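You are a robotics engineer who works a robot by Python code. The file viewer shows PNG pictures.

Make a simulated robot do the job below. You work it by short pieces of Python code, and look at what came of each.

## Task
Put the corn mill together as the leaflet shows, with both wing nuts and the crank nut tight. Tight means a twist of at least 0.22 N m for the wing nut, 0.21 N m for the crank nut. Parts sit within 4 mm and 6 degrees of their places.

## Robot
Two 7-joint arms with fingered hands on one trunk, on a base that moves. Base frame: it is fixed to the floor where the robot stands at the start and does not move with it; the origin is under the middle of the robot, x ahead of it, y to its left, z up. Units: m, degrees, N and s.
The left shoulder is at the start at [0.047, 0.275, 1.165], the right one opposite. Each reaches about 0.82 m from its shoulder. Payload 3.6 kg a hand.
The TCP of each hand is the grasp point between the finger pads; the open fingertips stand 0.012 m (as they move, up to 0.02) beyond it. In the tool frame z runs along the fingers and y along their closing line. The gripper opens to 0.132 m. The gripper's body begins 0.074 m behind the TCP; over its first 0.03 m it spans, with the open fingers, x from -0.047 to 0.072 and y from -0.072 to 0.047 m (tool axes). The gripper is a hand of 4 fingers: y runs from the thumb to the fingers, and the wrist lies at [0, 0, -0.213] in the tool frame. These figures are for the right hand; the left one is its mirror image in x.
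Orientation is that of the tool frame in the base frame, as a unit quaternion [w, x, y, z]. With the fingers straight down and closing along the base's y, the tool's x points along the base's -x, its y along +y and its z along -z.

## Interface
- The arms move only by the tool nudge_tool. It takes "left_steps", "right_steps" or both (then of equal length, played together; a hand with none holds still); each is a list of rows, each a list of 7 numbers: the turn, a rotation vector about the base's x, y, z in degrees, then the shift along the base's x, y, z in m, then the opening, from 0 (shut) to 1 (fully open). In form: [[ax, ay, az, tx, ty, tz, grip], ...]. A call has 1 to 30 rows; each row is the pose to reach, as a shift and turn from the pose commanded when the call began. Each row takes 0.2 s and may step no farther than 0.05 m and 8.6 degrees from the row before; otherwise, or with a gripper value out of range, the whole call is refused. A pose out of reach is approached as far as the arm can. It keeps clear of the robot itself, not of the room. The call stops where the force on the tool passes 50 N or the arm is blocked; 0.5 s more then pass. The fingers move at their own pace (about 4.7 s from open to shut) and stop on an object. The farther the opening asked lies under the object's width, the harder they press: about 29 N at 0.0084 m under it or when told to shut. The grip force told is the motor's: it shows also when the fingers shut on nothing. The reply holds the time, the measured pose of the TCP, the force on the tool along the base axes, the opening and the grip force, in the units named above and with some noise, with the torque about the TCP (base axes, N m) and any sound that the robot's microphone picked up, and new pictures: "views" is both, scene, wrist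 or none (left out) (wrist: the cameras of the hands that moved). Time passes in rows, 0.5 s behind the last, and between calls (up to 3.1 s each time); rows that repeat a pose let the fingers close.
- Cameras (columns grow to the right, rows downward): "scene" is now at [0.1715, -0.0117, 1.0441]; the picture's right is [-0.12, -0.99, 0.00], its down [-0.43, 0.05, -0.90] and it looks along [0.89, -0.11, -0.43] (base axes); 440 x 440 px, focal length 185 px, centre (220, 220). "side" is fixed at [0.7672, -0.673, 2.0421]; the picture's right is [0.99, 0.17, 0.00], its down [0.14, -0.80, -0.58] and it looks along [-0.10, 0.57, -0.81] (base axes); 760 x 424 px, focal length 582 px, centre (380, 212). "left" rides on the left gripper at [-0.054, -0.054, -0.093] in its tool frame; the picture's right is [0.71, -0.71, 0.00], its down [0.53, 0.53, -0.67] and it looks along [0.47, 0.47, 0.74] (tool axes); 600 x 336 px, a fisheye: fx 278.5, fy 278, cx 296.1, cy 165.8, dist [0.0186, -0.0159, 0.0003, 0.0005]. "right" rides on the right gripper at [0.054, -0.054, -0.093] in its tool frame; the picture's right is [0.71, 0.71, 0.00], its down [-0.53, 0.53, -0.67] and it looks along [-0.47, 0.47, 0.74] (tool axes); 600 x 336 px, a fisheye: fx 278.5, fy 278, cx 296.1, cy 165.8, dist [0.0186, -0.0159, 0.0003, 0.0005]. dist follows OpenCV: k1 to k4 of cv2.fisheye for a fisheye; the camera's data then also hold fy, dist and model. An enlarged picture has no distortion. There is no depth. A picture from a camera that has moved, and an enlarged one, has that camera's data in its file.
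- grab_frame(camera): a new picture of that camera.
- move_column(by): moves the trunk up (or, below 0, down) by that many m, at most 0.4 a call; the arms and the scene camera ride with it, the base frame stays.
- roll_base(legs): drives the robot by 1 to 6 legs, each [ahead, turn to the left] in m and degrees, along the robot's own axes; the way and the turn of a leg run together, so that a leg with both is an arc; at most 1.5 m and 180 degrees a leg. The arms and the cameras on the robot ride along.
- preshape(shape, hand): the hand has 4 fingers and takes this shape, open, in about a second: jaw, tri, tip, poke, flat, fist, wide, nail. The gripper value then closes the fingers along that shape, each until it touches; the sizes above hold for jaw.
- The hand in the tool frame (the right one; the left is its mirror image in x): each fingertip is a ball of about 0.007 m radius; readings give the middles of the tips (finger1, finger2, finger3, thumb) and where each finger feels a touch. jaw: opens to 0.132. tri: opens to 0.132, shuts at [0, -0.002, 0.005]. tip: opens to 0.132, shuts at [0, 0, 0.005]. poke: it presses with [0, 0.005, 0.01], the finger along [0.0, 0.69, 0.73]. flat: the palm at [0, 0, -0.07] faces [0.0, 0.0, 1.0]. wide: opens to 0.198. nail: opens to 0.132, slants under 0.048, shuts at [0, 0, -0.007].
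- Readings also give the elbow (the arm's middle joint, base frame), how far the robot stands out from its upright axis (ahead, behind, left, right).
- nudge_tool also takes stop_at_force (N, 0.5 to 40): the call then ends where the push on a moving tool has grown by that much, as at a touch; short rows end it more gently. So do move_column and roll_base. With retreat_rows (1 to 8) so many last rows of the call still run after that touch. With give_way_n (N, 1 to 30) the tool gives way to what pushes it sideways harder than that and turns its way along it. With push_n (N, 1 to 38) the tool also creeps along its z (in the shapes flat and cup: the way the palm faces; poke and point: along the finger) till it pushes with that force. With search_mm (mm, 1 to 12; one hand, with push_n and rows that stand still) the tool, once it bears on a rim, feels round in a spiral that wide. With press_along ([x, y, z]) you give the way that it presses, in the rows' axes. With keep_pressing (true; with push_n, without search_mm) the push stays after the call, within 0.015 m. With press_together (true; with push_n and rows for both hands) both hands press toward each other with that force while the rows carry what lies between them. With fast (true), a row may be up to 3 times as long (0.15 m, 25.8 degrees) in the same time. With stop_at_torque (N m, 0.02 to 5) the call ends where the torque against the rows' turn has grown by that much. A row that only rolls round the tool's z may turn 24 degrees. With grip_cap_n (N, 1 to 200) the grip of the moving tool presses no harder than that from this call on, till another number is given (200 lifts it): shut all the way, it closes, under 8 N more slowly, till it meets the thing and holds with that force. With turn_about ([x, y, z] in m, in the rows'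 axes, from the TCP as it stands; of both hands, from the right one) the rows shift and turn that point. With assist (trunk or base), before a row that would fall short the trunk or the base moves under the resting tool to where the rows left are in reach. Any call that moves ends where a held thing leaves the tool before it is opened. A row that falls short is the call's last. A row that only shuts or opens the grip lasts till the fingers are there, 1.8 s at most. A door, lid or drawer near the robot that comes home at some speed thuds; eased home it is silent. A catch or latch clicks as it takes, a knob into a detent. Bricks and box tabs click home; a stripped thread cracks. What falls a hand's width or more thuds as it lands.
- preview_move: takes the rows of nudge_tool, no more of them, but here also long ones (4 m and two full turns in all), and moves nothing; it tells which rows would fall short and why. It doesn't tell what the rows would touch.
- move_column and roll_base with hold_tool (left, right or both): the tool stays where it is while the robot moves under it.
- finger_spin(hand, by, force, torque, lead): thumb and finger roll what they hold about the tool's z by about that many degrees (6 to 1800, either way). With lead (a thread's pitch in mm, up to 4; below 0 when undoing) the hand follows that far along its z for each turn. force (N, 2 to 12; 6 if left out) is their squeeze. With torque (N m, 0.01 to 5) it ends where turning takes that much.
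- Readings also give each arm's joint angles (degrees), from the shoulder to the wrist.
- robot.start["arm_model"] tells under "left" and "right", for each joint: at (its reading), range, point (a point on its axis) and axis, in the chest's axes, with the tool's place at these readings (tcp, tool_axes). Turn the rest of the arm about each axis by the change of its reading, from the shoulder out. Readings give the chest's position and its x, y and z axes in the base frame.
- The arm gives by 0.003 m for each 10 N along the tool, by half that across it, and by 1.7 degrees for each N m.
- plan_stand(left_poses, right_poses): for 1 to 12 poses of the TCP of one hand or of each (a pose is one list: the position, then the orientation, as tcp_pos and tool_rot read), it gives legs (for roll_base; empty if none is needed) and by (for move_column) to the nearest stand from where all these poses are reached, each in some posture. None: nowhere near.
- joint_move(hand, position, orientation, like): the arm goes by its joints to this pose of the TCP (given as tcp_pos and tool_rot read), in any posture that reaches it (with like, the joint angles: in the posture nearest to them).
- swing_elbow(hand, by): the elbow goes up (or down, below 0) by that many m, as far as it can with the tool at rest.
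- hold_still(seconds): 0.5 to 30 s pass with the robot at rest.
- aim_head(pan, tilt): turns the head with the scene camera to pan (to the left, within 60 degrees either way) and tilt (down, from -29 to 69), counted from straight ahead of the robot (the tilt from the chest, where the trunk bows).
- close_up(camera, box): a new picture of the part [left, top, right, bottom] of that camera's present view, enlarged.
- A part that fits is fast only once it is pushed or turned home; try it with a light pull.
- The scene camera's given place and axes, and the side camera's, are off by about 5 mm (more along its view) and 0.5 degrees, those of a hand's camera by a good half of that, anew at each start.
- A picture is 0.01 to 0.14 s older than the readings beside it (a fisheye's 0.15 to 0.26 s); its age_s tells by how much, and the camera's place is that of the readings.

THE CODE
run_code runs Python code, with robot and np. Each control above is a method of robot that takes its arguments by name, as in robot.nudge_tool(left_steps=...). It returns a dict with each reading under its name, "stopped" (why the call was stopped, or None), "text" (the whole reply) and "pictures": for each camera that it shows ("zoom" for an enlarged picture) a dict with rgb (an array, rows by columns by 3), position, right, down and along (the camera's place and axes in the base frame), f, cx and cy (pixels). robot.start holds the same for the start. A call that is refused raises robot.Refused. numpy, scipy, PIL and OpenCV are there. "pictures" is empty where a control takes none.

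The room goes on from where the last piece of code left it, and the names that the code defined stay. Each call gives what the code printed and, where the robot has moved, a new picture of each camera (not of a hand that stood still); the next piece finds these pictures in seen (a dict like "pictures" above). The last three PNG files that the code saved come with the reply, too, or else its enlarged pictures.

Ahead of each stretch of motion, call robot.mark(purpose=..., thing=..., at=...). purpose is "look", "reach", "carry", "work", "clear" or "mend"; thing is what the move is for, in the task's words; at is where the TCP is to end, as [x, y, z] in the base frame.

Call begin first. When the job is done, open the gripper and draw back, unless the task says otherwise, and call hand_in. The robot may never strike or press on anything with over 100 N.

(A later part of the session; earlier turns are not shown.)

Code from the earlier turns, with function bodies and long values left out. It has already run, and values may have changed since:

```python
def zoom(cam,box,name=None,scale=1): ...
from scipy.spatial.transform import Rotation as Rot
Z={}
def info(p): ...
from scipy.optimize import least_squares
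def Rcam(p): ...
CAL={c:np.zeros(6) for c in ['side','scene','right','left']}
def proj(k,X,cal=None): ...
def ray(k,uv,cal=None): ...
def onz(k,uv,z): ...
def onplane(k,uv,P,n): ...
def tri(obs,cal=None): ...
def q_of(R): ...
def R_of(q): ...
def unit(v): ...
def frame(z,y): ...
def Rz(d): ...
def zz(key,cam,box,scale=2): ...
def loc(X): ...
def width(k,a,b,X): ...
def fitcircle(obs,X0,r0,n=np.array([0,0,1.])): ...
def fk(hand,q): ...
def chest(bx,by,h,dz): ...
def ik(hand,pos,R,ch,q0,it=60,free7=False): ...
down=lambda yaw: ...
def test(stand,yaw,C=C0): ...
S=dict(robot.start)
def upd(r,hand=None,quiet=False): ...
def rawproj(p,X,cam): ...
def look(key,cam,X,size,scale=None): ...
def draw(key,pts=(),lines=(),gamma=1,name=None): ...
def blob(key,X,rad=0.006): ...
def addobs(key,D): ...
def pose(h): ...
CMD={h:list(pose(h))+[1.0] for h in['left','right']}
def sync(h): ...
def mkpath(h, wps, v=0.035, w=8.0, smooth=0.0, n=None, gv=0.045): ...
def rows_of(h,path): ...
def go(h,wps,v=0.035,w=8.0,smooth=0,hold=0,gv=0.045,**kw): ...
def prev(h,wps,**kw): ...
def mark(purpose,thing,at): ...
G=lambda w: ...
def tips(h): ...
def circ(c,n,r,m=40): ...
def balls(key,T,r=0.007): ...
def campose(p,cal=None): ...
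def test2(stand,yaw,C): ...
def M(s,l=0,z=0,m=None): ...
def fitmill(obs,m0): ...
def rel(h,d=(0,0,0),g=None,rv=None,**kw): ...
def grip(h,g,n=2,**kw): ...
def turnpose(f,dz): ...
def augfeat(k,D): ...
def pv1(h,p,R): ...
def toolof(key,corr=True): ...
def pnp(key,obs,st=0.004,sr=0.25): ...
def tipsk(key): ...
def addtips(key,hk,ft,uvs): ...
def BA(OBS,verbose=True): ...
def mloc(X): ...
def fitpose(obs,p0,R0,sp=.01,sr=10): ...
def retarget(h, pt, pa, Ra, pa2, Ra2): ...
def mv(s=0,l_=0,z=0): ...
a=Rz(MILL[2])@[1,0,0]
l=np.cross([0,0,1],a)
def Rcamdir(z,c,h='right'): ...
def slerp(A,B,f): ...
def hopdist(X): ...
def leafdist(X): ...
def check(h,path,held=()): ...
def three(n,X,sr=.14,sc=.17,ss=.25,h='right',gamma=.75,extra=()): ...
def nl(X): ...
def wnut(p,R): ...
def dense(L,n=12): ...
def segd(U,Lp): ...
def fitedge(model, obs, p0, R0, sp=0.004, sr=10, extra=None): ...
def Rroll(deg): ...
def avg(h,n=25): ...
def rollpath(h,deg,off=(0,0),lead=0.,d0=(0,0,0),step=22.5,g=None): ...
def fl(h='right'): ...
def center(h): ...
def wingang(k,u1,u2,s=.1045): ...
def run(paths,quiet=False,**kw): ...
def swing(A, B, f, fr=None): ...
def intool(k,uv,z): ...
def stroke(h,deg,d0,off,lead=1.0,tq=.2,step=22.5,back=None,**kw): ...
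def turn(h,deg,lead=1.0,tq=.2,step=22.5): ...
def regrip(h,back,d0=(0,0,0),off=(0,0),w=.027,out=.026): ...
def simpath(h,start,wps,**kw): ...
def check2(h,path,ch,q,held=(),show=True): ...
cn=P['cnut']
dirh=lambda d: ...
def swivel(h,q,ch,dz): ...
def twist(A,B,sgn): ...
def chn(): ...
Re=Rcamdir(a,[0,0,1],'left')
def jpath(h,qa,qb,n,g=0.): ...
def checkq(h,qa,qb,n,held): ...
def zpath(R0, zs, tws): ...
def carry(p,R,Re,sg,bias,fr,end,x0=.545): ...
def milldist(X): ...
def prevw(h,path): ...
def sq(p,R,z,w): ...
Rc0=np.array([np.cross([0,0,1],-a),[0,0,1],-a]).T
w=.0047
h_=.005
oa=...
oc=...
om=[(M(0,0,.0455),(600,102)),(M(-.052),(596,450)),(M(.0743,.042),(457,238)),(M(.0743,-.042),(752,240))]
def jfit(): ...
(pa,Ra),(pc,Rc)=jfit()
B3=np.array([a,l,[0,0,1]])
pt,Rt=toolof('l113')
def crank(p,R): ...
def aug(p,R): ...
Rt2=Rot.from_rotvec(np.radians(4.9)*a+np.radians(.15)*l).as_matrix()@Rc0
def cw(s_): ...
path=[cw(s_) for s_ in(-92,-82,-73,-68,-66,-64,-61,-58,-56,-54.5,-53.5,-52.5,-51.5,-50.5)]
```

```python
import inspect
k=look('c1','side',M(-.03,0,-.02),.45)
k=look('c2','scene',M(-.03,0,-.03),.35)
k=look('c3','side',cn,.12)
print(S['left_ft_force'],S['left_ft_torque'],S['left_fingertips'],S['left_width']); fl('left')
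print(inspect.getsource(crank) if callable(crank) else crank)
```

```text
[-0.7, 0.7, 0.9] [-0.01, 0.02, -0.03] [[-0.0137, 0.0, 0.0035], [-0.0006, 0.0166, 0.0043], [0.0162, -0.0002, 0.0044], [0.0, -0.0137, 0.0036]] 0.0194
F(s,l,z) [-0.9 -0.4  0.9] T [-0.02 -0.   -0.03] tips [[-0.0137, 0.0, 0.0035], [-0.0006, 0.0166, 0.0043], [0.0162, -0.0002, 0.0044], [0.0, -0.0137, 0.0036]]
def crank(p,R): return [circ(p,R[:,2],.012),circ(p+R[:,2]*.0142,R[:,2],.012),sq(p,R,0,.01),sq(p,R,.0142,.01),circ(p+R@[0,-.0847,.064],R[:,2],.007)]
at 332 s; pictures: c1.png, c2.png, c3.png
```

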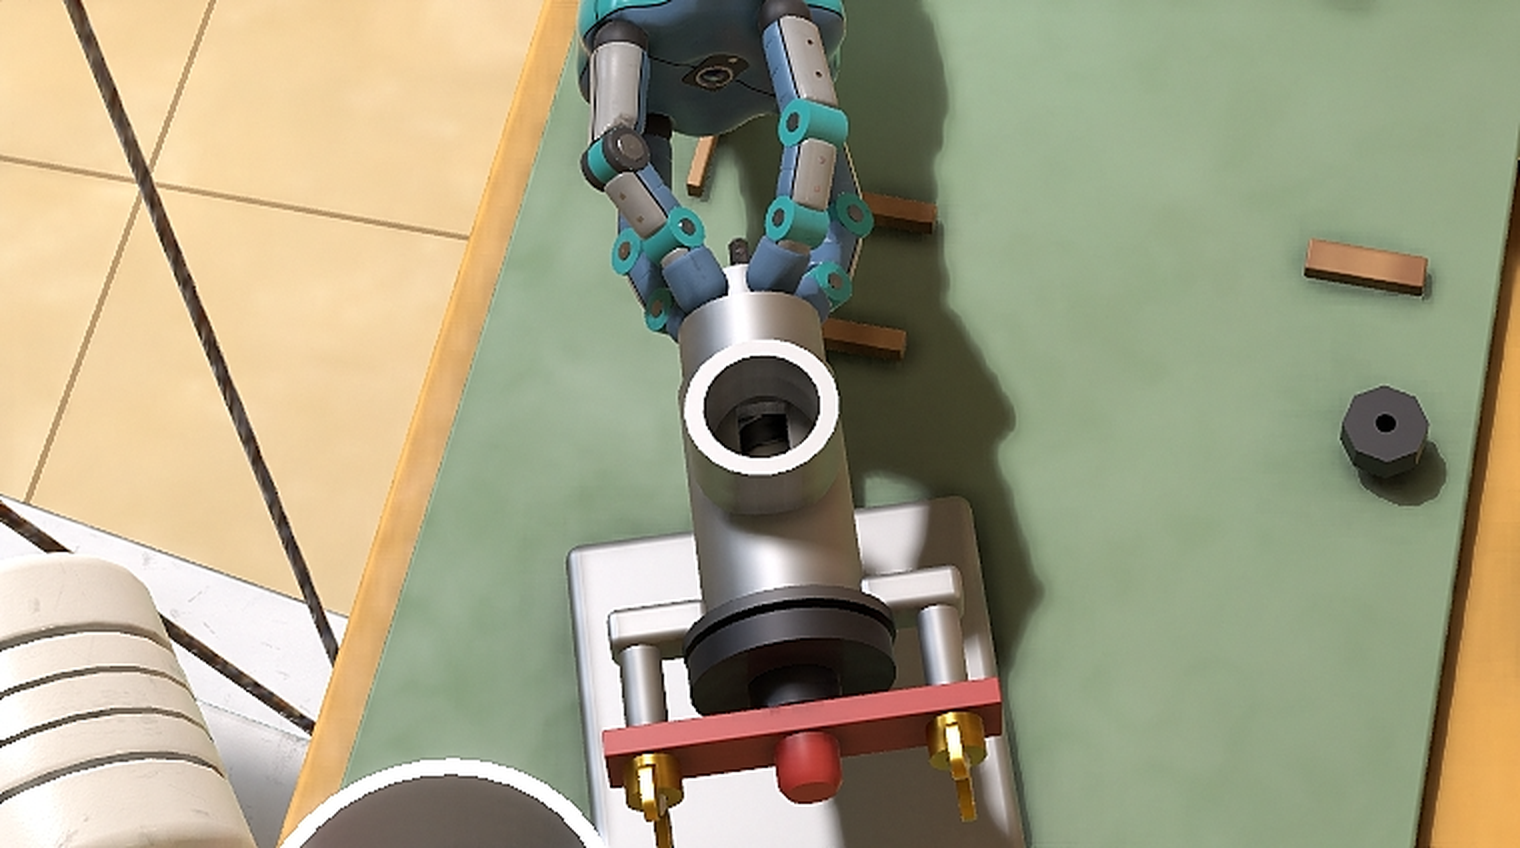

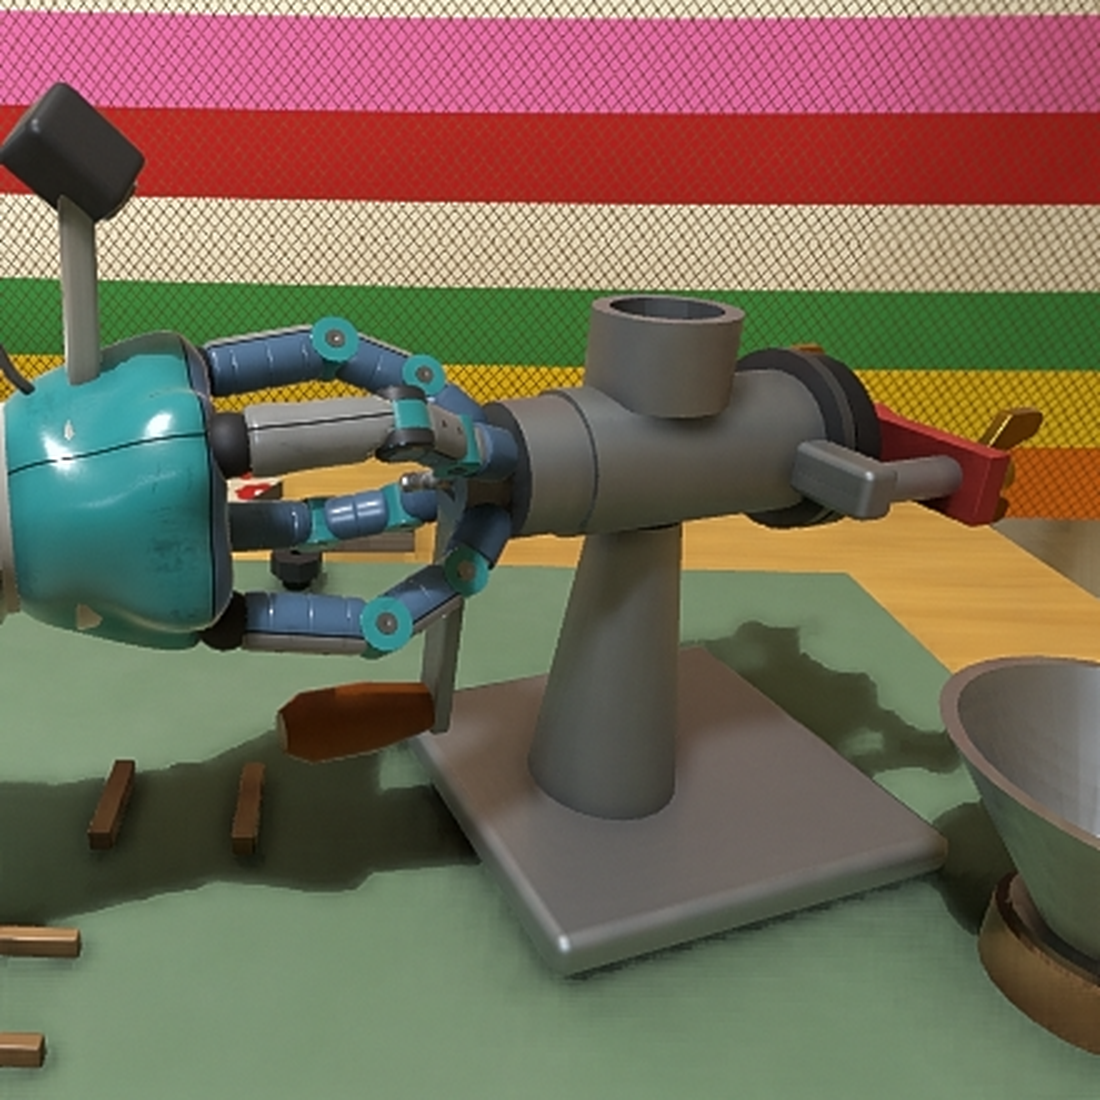

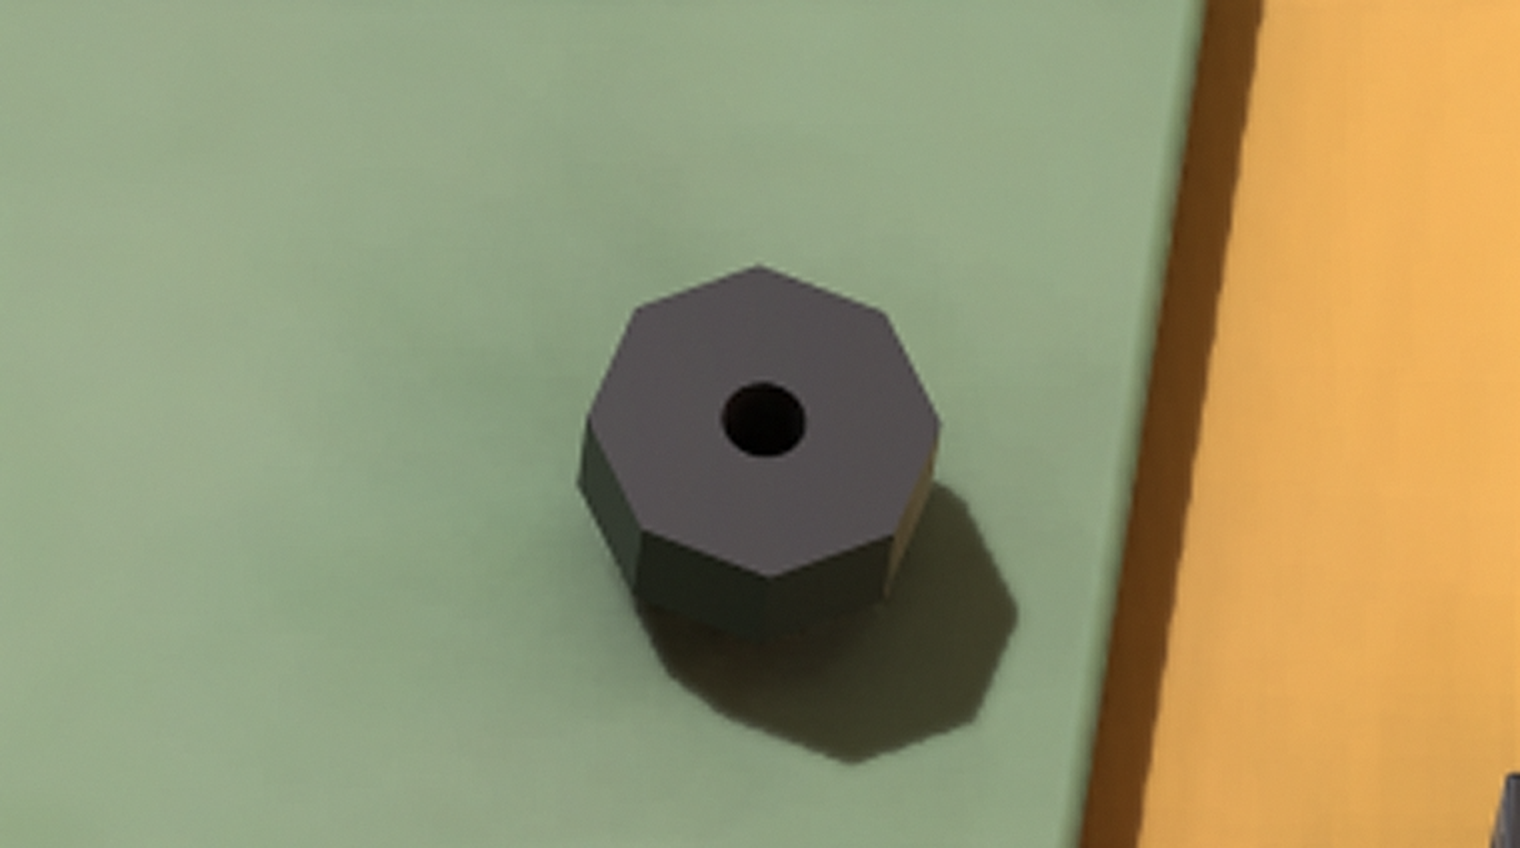

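```python
p,R,g=CMD['left']
c=p+R@np.array([*center('left')*.6/1000,.004])
path=[]
for t in (-2.5,-5):
    Q=Rot.from_rotvec(a*np.radians(t)).as_matrix()
    path.append((c+Q@(p-c),Q@R,g))
mark('work','crank',path[-1][0])
r=run({'left':path},stop_at_torque=.3); fl('left'); print(r['text'][:300])
```

```text
left joints allow a turn about the tool's z of: [160.0, -240.0]
left pos [0.5864, -0.0516, 0.9539] rot [0.358, 0.174, 0.7, -0.593] F [-1.5, 0.3, 2.0] T [-0.05, -0.06, 0.0] w 0.0194 gf 28.9 q [27.1, 41.5, -46.4, 120.0, -138.0, 13.0, -39.6] elbow [0.4244, 0.4228, 0.9323] {'left_touch': [[-0.0101, 0.0019, 0.0043], [0.0017, 0.0144, 0.0042], [0.013, 0.0013, 0.0038], [0.0006, -0.0095, 0.0045]], "left joints allow a turn about the tool's z of": [160.0, -240.0]}
F(s,l,z) [-0.7 -1.3  2. ] T [ 0.04 -0.07  0.  ] tips [[-0.0137, 0.0, 0.0035], [-0.0006, 0.0166, 0.0043], [0.0162, -0.0002, 0.0044], [0.0, -0.0137, 0.0036]]
t: 333.2
left_tcp_pos: [0.5864, -0.0516, 0.9539]
left_tool_rot: [0.358, 0.174, 0.7, -0.593]
left_ft_force: [-1.5, 0.3, 2.0]
left_ft_torque: [-0.05, -0.06, 0.0]
left_width: 0.0194
left_gripper_force: 28.9
left_shape: jaw
left_fingertips: [[-0.0137, 0.0, 0.0035], [-0.0006, 0.0166, 0.0043], [0.0162, -0
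at 333 s; pictures: scene, left, side
```

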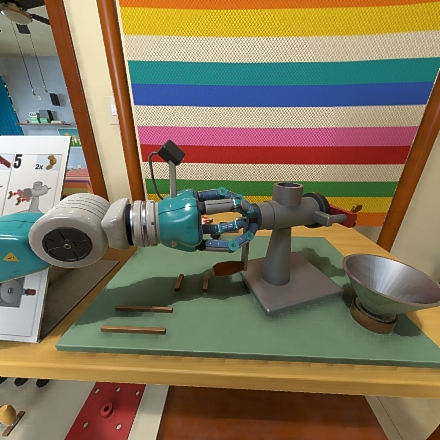

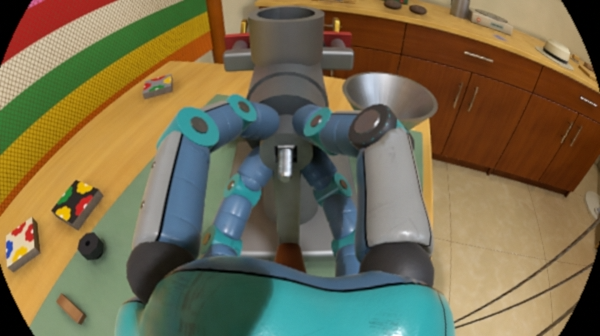

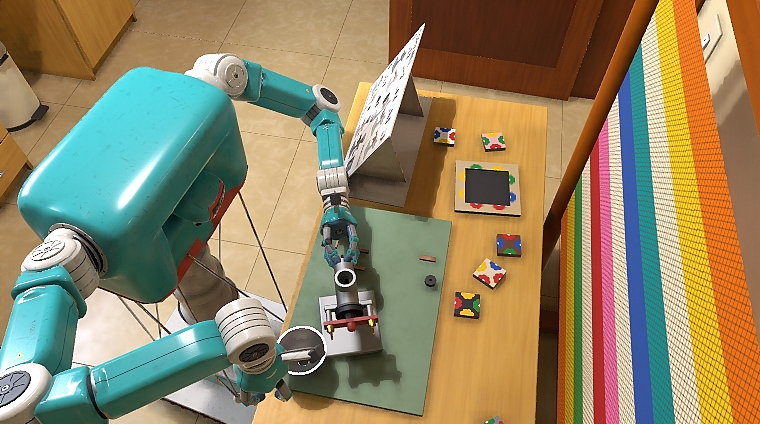

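```python
print([(j['range']) for j in robot.start['arm_model']['left']['joints']] if 'joints' in robot.start['arm_model']['left'] else robot.start['arm_model']['left'])
Rn=Rcamdir([0,0,-1],dirh(76.5),'left')
pn=np.array([cn[0],cn[1],.8282])
wp,tw=carry(pn,Rn,Re,1,-.1,[0,.35,.8,.95,1,1],M(-.109,0,.002)); print(tw)
wp[1]=(np.array([.74,.0,.94]),wp[1][1],None)
rev=[(w[0],w[1],G(.046)) for w in wp[::-1]]
p,R,_=CMD['left']
path=[(p,R,G(.042))]+simpath('left',(p,R,G(.042)),rev,v=.035,w=8,smooth=2)
ch=chn(); q=check2('left',path,ch,np.array(S['left_joint angles'])); prevw('left',path)
PATH_N=path
for sg,bias,fr in ((1,-.1,[0,.35,.8,.95,1,1]),(-1,-.3,[0,.15,.35,.6,.9,1])):
    wp2,tw=carry(pn,Rn,Re,sg,bias,fr,M(-.112,0,.002)); wp2[1]=(np.array([.74,.0,.94]),wp2[1][1],None); print(tw)
    p2=simpath('left',(pn,Rn,0),wp2,v=.035,w=8,smooth=2); check2('left',p2,ch,q.copy(),held=[((0,0,.01),.014)])
```

```text
{'at': [106.95, 50.81, -58.9, 82.98, -69.24, 115.21, -27.07], 'range': [[-66.0, 170.0], [-23.0, 147.0], [-147.0, 147.0], [2.0, 144.0], [-164.0, 164.0], [-115.0, 115.0], [-172.0, 172.0]], 'point': [[0.0189, 0.2146, 0.0015], [0.0381, 0.2749, 0.0263], [0.1126, 0.3177, 0.0634], [0.2953, 0.3923, 0.1614], [0.3539, 0.3344, 0.212], [0.4318, 0.1766, 0.298], [0.4336, 0.1766, 0.243]], 'axis': [[0.0003, -0.9553, -0.2955], [-0.2924, -0.2827, 0.9136], [-0.7961, -0.4573, -0.3963], [0.524, -0.1935, -0.8294], [-0.3976, 0.8056, -0.4392], [0.89, 0.455, 0.0288], [-0.0324, 0.0001, 0.9995]], 'slides': [False, False, False, False, False, False, False], 'tcp': [0.4387, 0.1766, 0.0852], 'tool_axes': [[-0.9995, 0.0, -0.0324], [0.0, 1.0, -0.0001], [0.0324, -0.0001, -0.9995]]}
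152.8704339291994
29 rows err 0.0001 {('hand', 'mill'): (-0.023, 0), ('hand', 'mat'): (0.044, 28), ('wrist', 'leaf'): (0.024, 1), ('arm', 'leaf'): (0.021, 18)} 
   q end [  79.   13.  -56.   31. -112.   88.   73.] min [  24.   13.  -56.   31. -138.    9.  -40.] max [  80.   52.  -43.  133. -102.   98.   73.] elbow [0.55 0.17 1.09]
    every row is in reach
152.8704339291994
27 rows err 0.0001 {('held', 'mill'): (0.003, 25), ('held', 'mat'): (0.02, 0), ('hand', 'mill'): (0.022, 25), ('hand', 'mat'): (0.039, 0), ('wrist', 'leaf'): (0.014, 26), ('arm', 'leaf'): (0.021, 10)} 
   q end [  22.   50.  -46.  124. -135.    5.  -42.] min [  22.   13.  -56.   33. -135.    5.  -42.] max [  80.   52.  -43.  133. -102.   98.   73.] elbow [0.4  0.46 0.95]
-197.92625942114432
29 rows err 0.1642 {('held', 'mill'): (0.004, 27), ('held', 'mat'): (0.024, 0), ('hand', 'mill'): (0.022, 26), ('hand', 'mat'): (0.043, 0), ('wrist', 'leaf'): (-0.041, 21), ('wrist', 'mat'): (-0.033, 25), ('arm', 'leaf'): (-0.026, 21), ('arm', 'mat'): (-0.018, 25)} 
   q end [ 24.  51. -49. 124.  12.  -4. 172.] min [ -19.  -23.  -59.   35. -157.  -10.   77.] max [ 78.  59.  37. 132.  12. 115. 172.] elbow [0.41 0.47 0.96]
at 333 s; pictures: scene, side
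```

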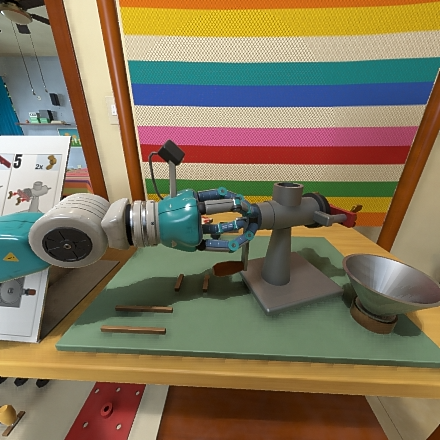

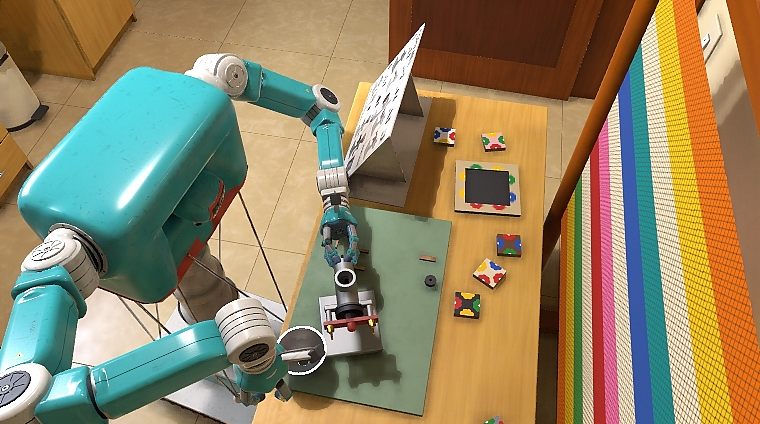

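```python
q=np.array(S['left_joint angles']); EL=[]
for i,(p,R,_) in enumerate(PATH_N):
    q,e,pts=ik('left',p,R,ch,q); EL.append(pts[3])
    d=min(leafdist(pts[3]+(pts[5]-pts[3])*f) for f in np.linspace(0,1,9))
    print(i,mloc(p),np.round(pts[3],3),np.round(pts[5],3),round(leafdist(pts[3]),3),round(d,3))
p,R,_=CMD['left']
mark('clear','crank',M(-.105,0,.003))
r=run({'left':[(p,R,G(.042)),(p-a*.02,R,G(.042)),(p-a*.04,R,G(.044))]}); fl('left')
k=look('c2','scene',M(-.06,0,-.03),.2)
k=look('c1','left',M(-.06,0,0),.09)
```

```text
0 [-64.8  -0.3   2.4] [0.422 0.421 0.93 ] [0.523 0.152 0.959] 0.128 0.073
1 [-88.8  -1.4   3.9] [0.408 0.443 0.934] [0.513 0.174 0.956] 0.143 0.075
2 [-102.7   -4.     6.6] [0.409 0.456 0.948] [0.508 0.186 0.977] 0.148 0.085
3 [-107.6   -7.7    8.8] [0.424 0.46  0.964] [0.508 0.186 1.007] 0.143 0.097
4 [-110.   -11.7    8.1] [0.44  0.456 0.978] [0.508 0.18  1.034] 0.135 0.108
5 [-112.9  -15.6    5.3] [0.459 0.449 0.993] [0.51  0.171 1.056] 0.127 0.116
6 [-116.2  -18.9    2. ] [0.477 0.439 1.009] [0.514 0.16  1.077] 0.118 0.118
7 [-119.9  -20.    -0.9] [0.495 0.427 1.026] [0.521 0.147 1.095] 0.111 0.111
8 [-124.4  -17.1   -2.8] [0.508 0.415 1.038] [0.525 0.135 1.11 ] 0.105 0.105
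9 [-129.6  -10.6   -3.8] [0.519 0.403 1.049] [0.53  0.123 1.123] 0.101 0.101
10 [-135.1   -2.6   -4.6] [0.528 0.392 1.061] [0.539 0.112 1.134] 0.098 0.098
11 [-139.9    6.2   -5.2] [0.537 0.379 1.071] [0.551 0.099 1.143] 0.096 0.096
12 [-141.4   16.8   -5.8] [0.545 0.363 1.081] [0.567 0.083 1.149] 0.093 0.093
13 [-137.6   30.2   -6.3] [0.548 0.355 1.084] [0.58  0.075 1.151] 0.092 0.092
14 [-130.    45.8   -6.8] [0.551 0.345 1.086] [0.596 0.067 1.152] 0.09 0.088
15 [-121.1   62.    -7.3] [0.555 0.333 1.089] [0.614 0.057 1.152] 0.089 0.082
16 [-112.2   78.2   -7.7] [0.558 0.32  1.092] [0.632 0.047 1.153] 0.087 0.077
17 [-103.3   94.5   -8.2] [0.561 0.306 1.096] [0.651 0.037 1.153] 0.087 0.074
18 [-94.3 110.8  -8.7] [0.563 0.291 1.1  ] [0.672 0.028 1.153] 0.086 0.072
19 [-85.4 127.   -9.1] [0.565 0.274 1.105] [0.693 0.018 1.153] 0.087 0.072
20 [-76.8 142.7 -10.2] [0.566 0.255 1.11 ] [0.714 0.01  1.153] 0.089 0.077
21 [-70.  156.  -13.9] [0.565 0.235 1.114] [0.733 0.002 1.149] 0.092 0.081
22 [-65.9 165.6 -21.6] [0.563 0.225 1.113] [0.744 0.001 1.141] 0.093 0.082
23 [-63.8 172.5 -32.5] [0.562 0.219 1.109] [0.751 0.001 1.131] 0.092 0.081
24 [-62.4 178.4 -44.3] [0.56  0.213 1.105] [0.757 0.001 1.119] 0.092 0.081
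25 [-61.  184.2 -56.2] [0.558 0.206 1.101] [0.763 0.002 1.107] 0.093 0.082
26 [-59.7 190.1 -68.1] [0.556 0.198 1.097] [0.769 0.002 1.095] 0.095 0.085
27 [-58.3 195.9 -80. ] [0.553 0.188 1.095] [0.775 0.003 1.083] 0.1 0.09
28 [-56.9 201.8 -91.9] [0.549 0.175 1.094] [0.781 0.004 1.071] 0.108 0.099
left joints allow a turn about the tool's z of: [160.0, -270.0]
left pos [0.5726, -0.0132, 0.9527] rot [0.358, 0.174, 0.701, -0.592] F [-0.5, -0.3, -0.2] T [0.0, -0.01, 0.02] w 0.0444 gf 0.0 q [23.3, 49.1, -45.6, 125.1, -135.8, 9.5, -39.9] elbow [0.4089, 0.46, 0.9461] {"left joints allow a turn about the tool's z of": [160.0, -270.0]}
F(s,l,z) [ 0.1 -0.6 -0.2] T [ 0.01 -0.    0.02] tips [[-0.0285, 0.0005, 0.005], [-0.0002, 0.028, 0.0061], [0.029, 0.0004, 0.0054], [0.0003, -0.0277, 0.0047]]
at 335 s; pictures: scene, left, side, c2.png, c1.png
```

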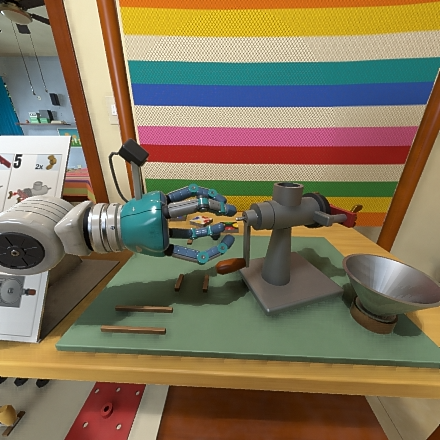

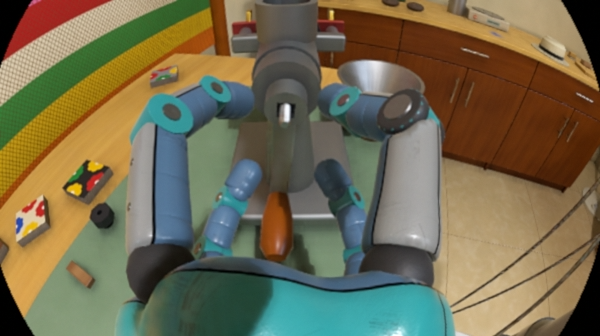

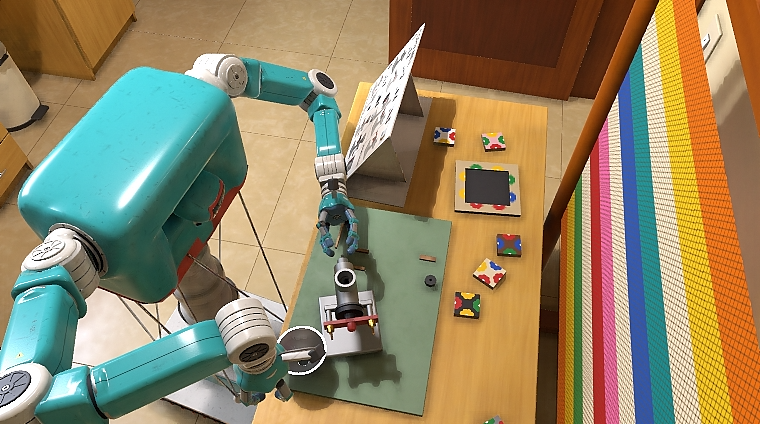

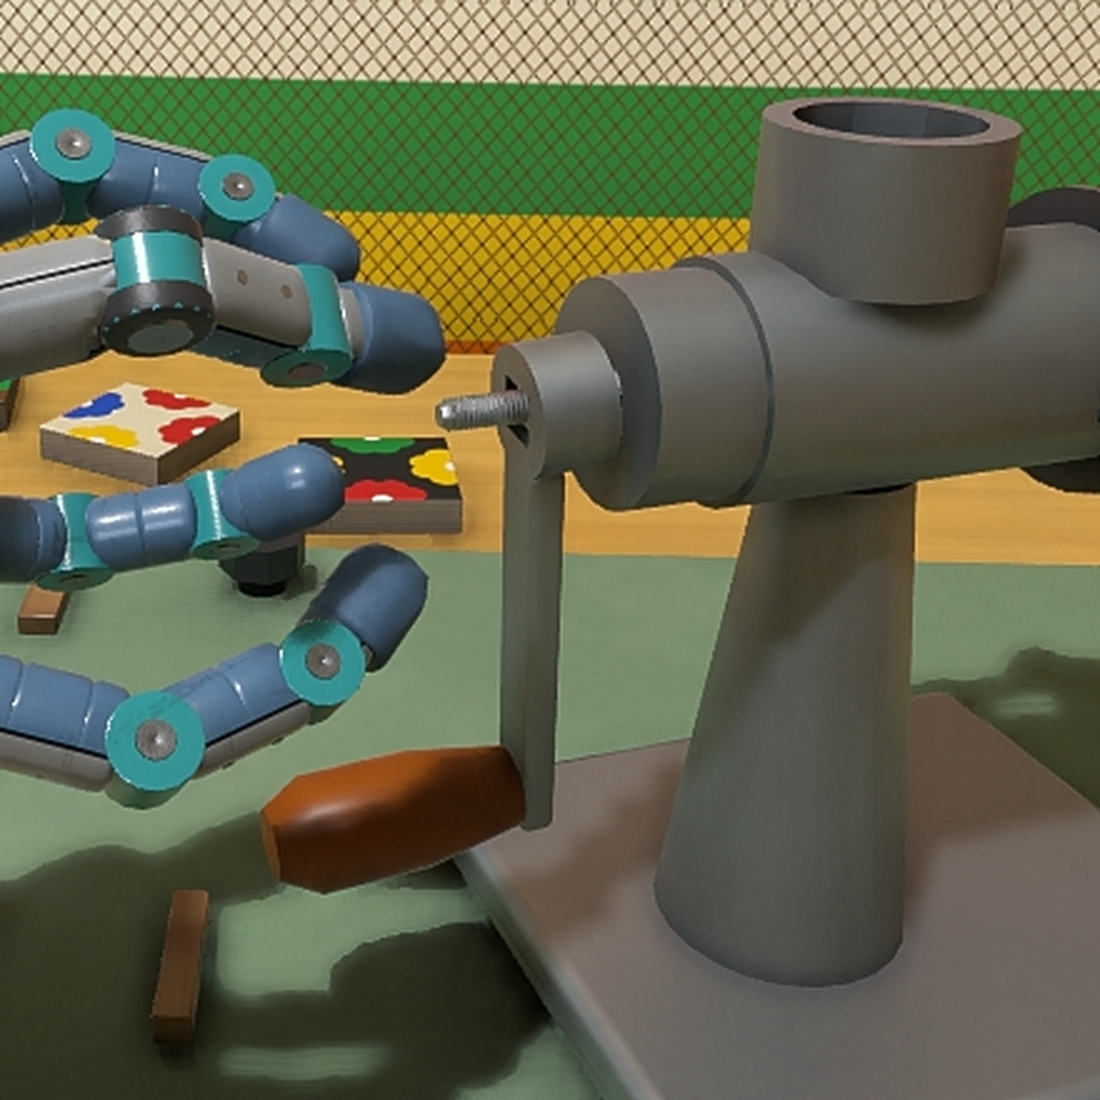

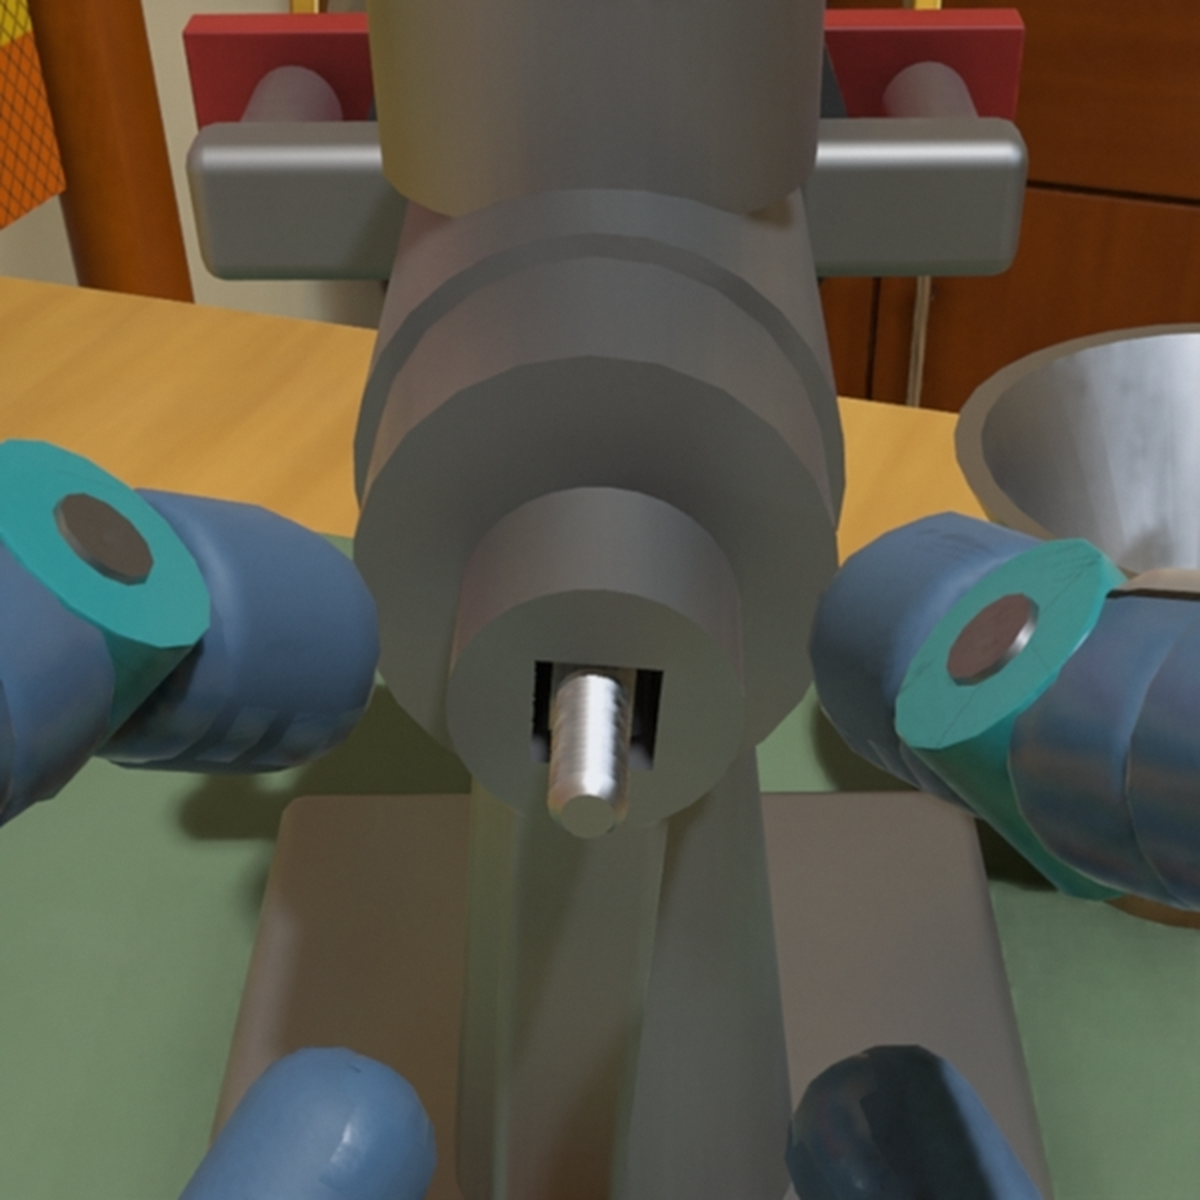

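```python
Z['tip0']=Z['c1']; Z['tip0s']=Z['c2']; POSE_TIP0=[np.array(x) for x in CMD['left'][:2]]
mark('reach','crank nut',pn)
path=[(p,R,G(.046)) for p,R,g in PATH_N[2:]]
r=run({'left':path})
k=look('c1','left',cn,.08)
k=look('c2','scene',cn+[0,0,.015],.14)
k=look('c3','side',cn+[0,0,.015],.16)
```

```text
left joints allow a turn about the tool's z of: [240.0, -100.0]
left pos [0.7797, 0.0015, 0.858] rot [0.003, 0.872, -0.49, -0.004] F [0.0, 0.7, 0.1] T [-0.01, 0.02, 0.0] w 0.0465 gf 0.1 q [80.0, 13.3, -57.7, 31.7, -109.2, 87.6, 73.7] elbow [0.5507, 0.1755, 1.0946] {"left joints allow a turn about the tool's z of": [240.0, -100.0]}
at 341 s; pictures: scene, left, side, c1.png, c2.png, c3.png
```

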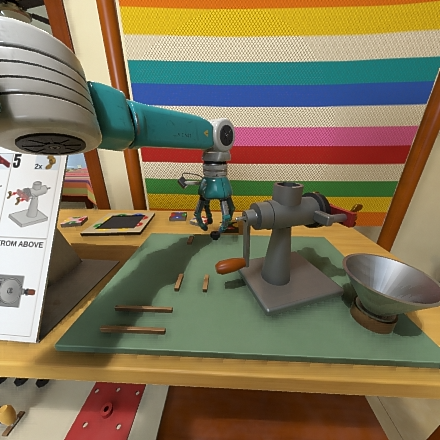

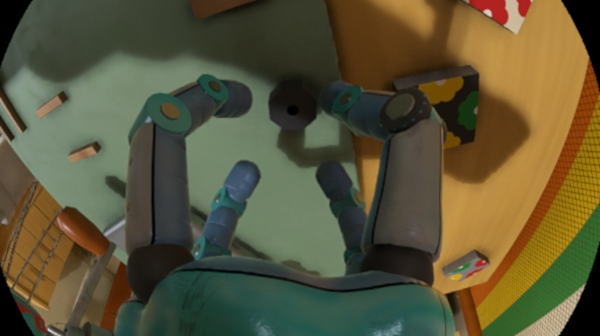

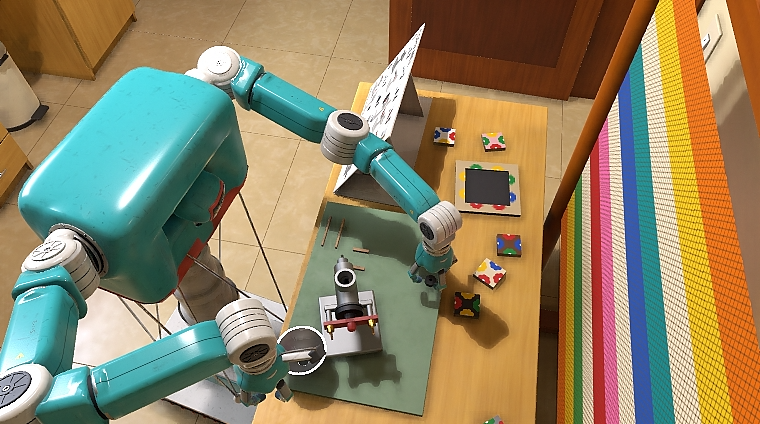

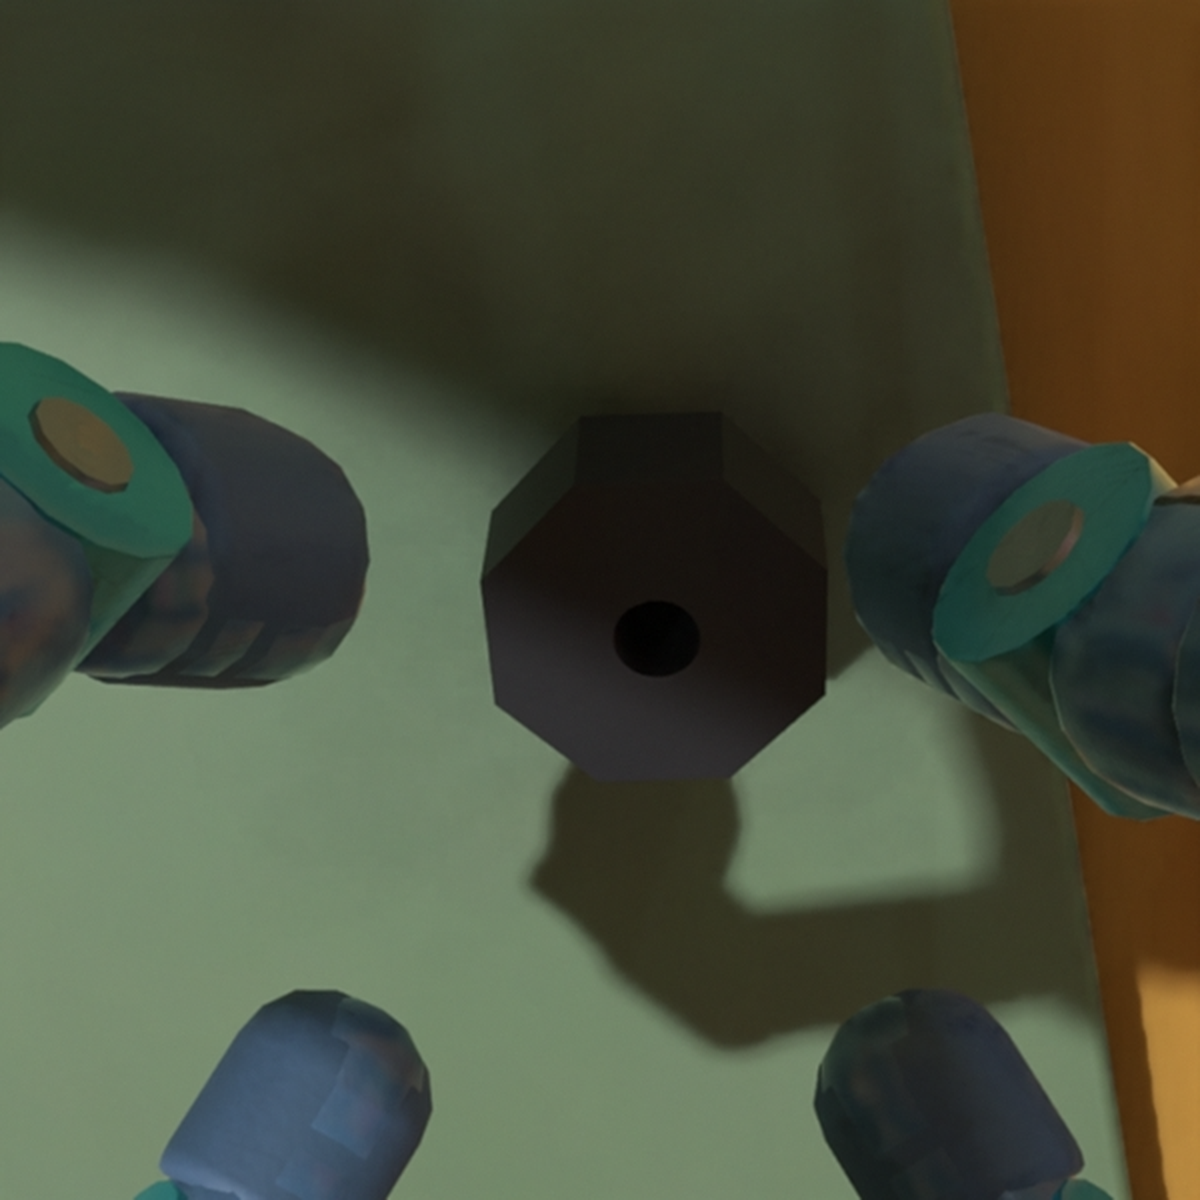

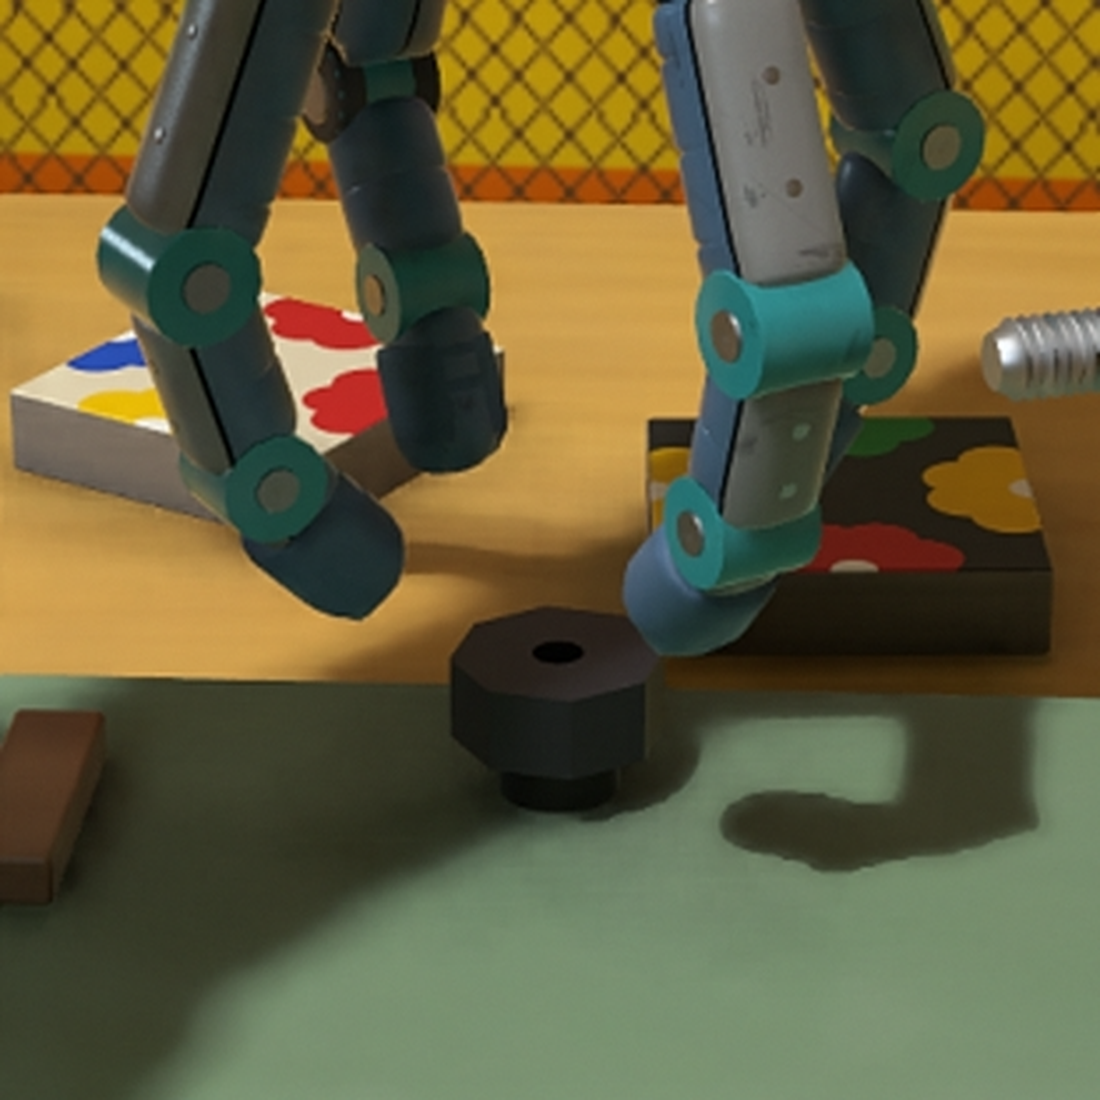

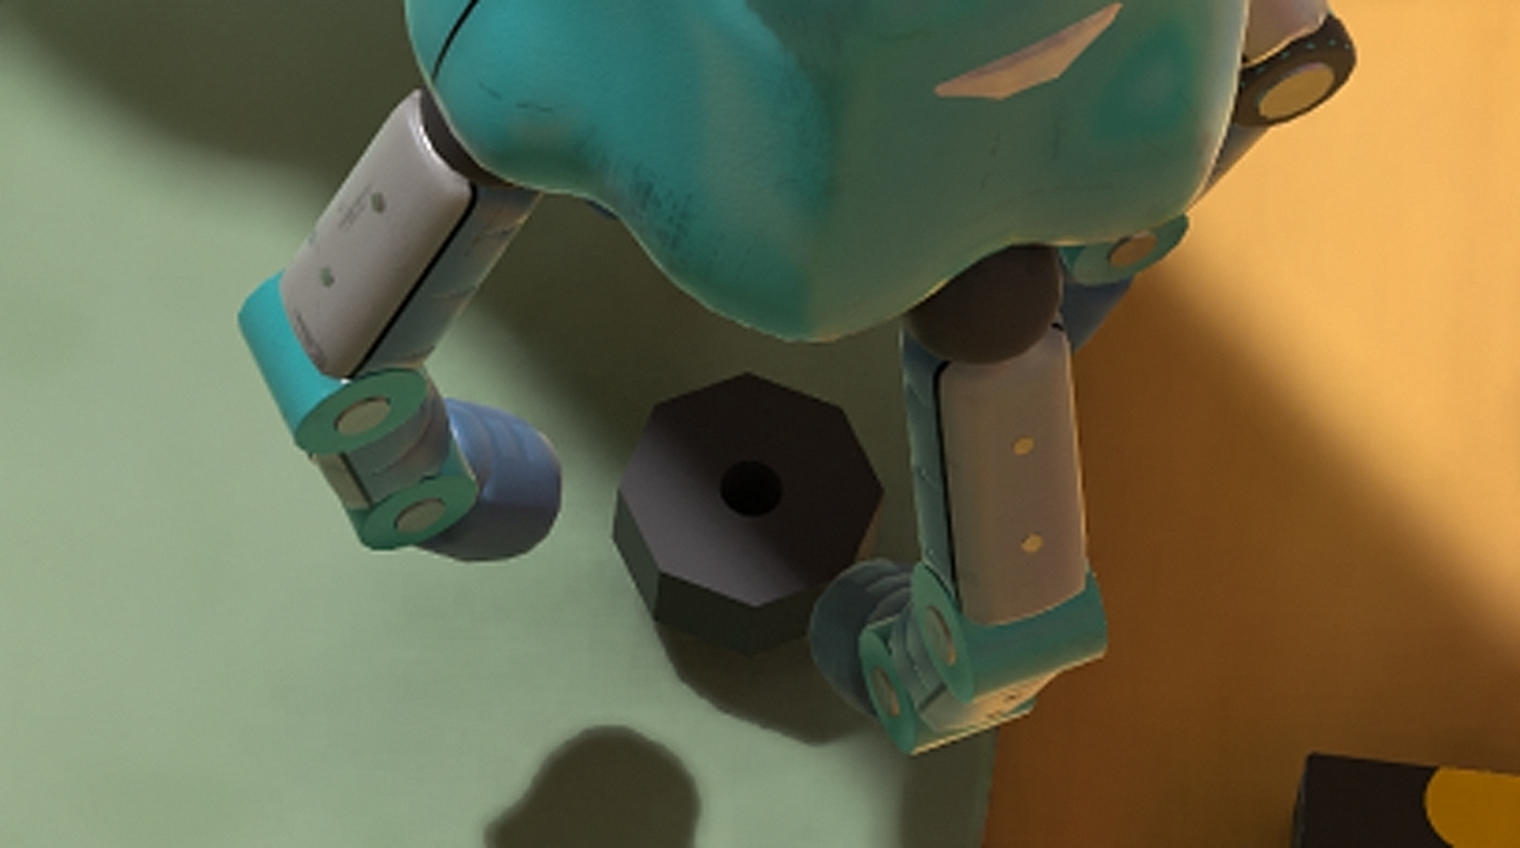

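```python
X,e=tri({'c1':(657,638),'c2':(557,651),'c3':(750,488)}); print(X,e, tri({'c2':(557,651),'c3':(750,488)}))
U=[(575,482),(725,479),(828,572),(826,694),(730,777),(598,780),(495,703),(481,581)]
W=np.array([onz('c1',u,cn[2]) for u in U]); c=W.mean(0); print(c, onz('c1',(657,638),cn[2]), np.round(np.linalg.norm(W-c,axis=1)*1000,2), np.round(np.degrees(np.arctan2(*(W-c)[:,1::-1].T)),1))
U3=[(748,372),(842,406),(883,490),(753,605),(659,571),(618,488),(656,405)]
W3=np.array([onz('c3',u,cn[2]) for u in U3]); c3=onz('c3',(750,488),cn[2]); print(c3,np.round(np.linalg.norm(W3-c3,axis=1)*1000,2))
pt,Rt=toolof('c1'); print(pt,CMD['left'][0])
T=tipsk('c1')
for k in('c1','c2','c3'): draw(k,lines=balls(k,T,.0075),gamma=.7)
```

```text
[0.7826 0.0034 0.8281] [1.8, 0.2, 1.7] (array([0.7809, 0.0035, 0.8288]), [0.1, 0.1])
[0.7844 0.0033 0.8287] [0.7844 0.0034 0.8287] [13.4  13.32 13.24 13.3  13.3  13.27 13.31 13.29] [ 100.6   55.5   10.4  -34.2  -79.4 -124.2 -169.3  145.8]
[0.7808 0.0034 0.8287] [13.98 14.25 14.05 13.93 14.14 13.96 13.75]
[0.7821 0.001  0.8568] [0.7811 0.0035 0.8582]
at 341 s; pictures: c1.png, c2.png, c3.png
```

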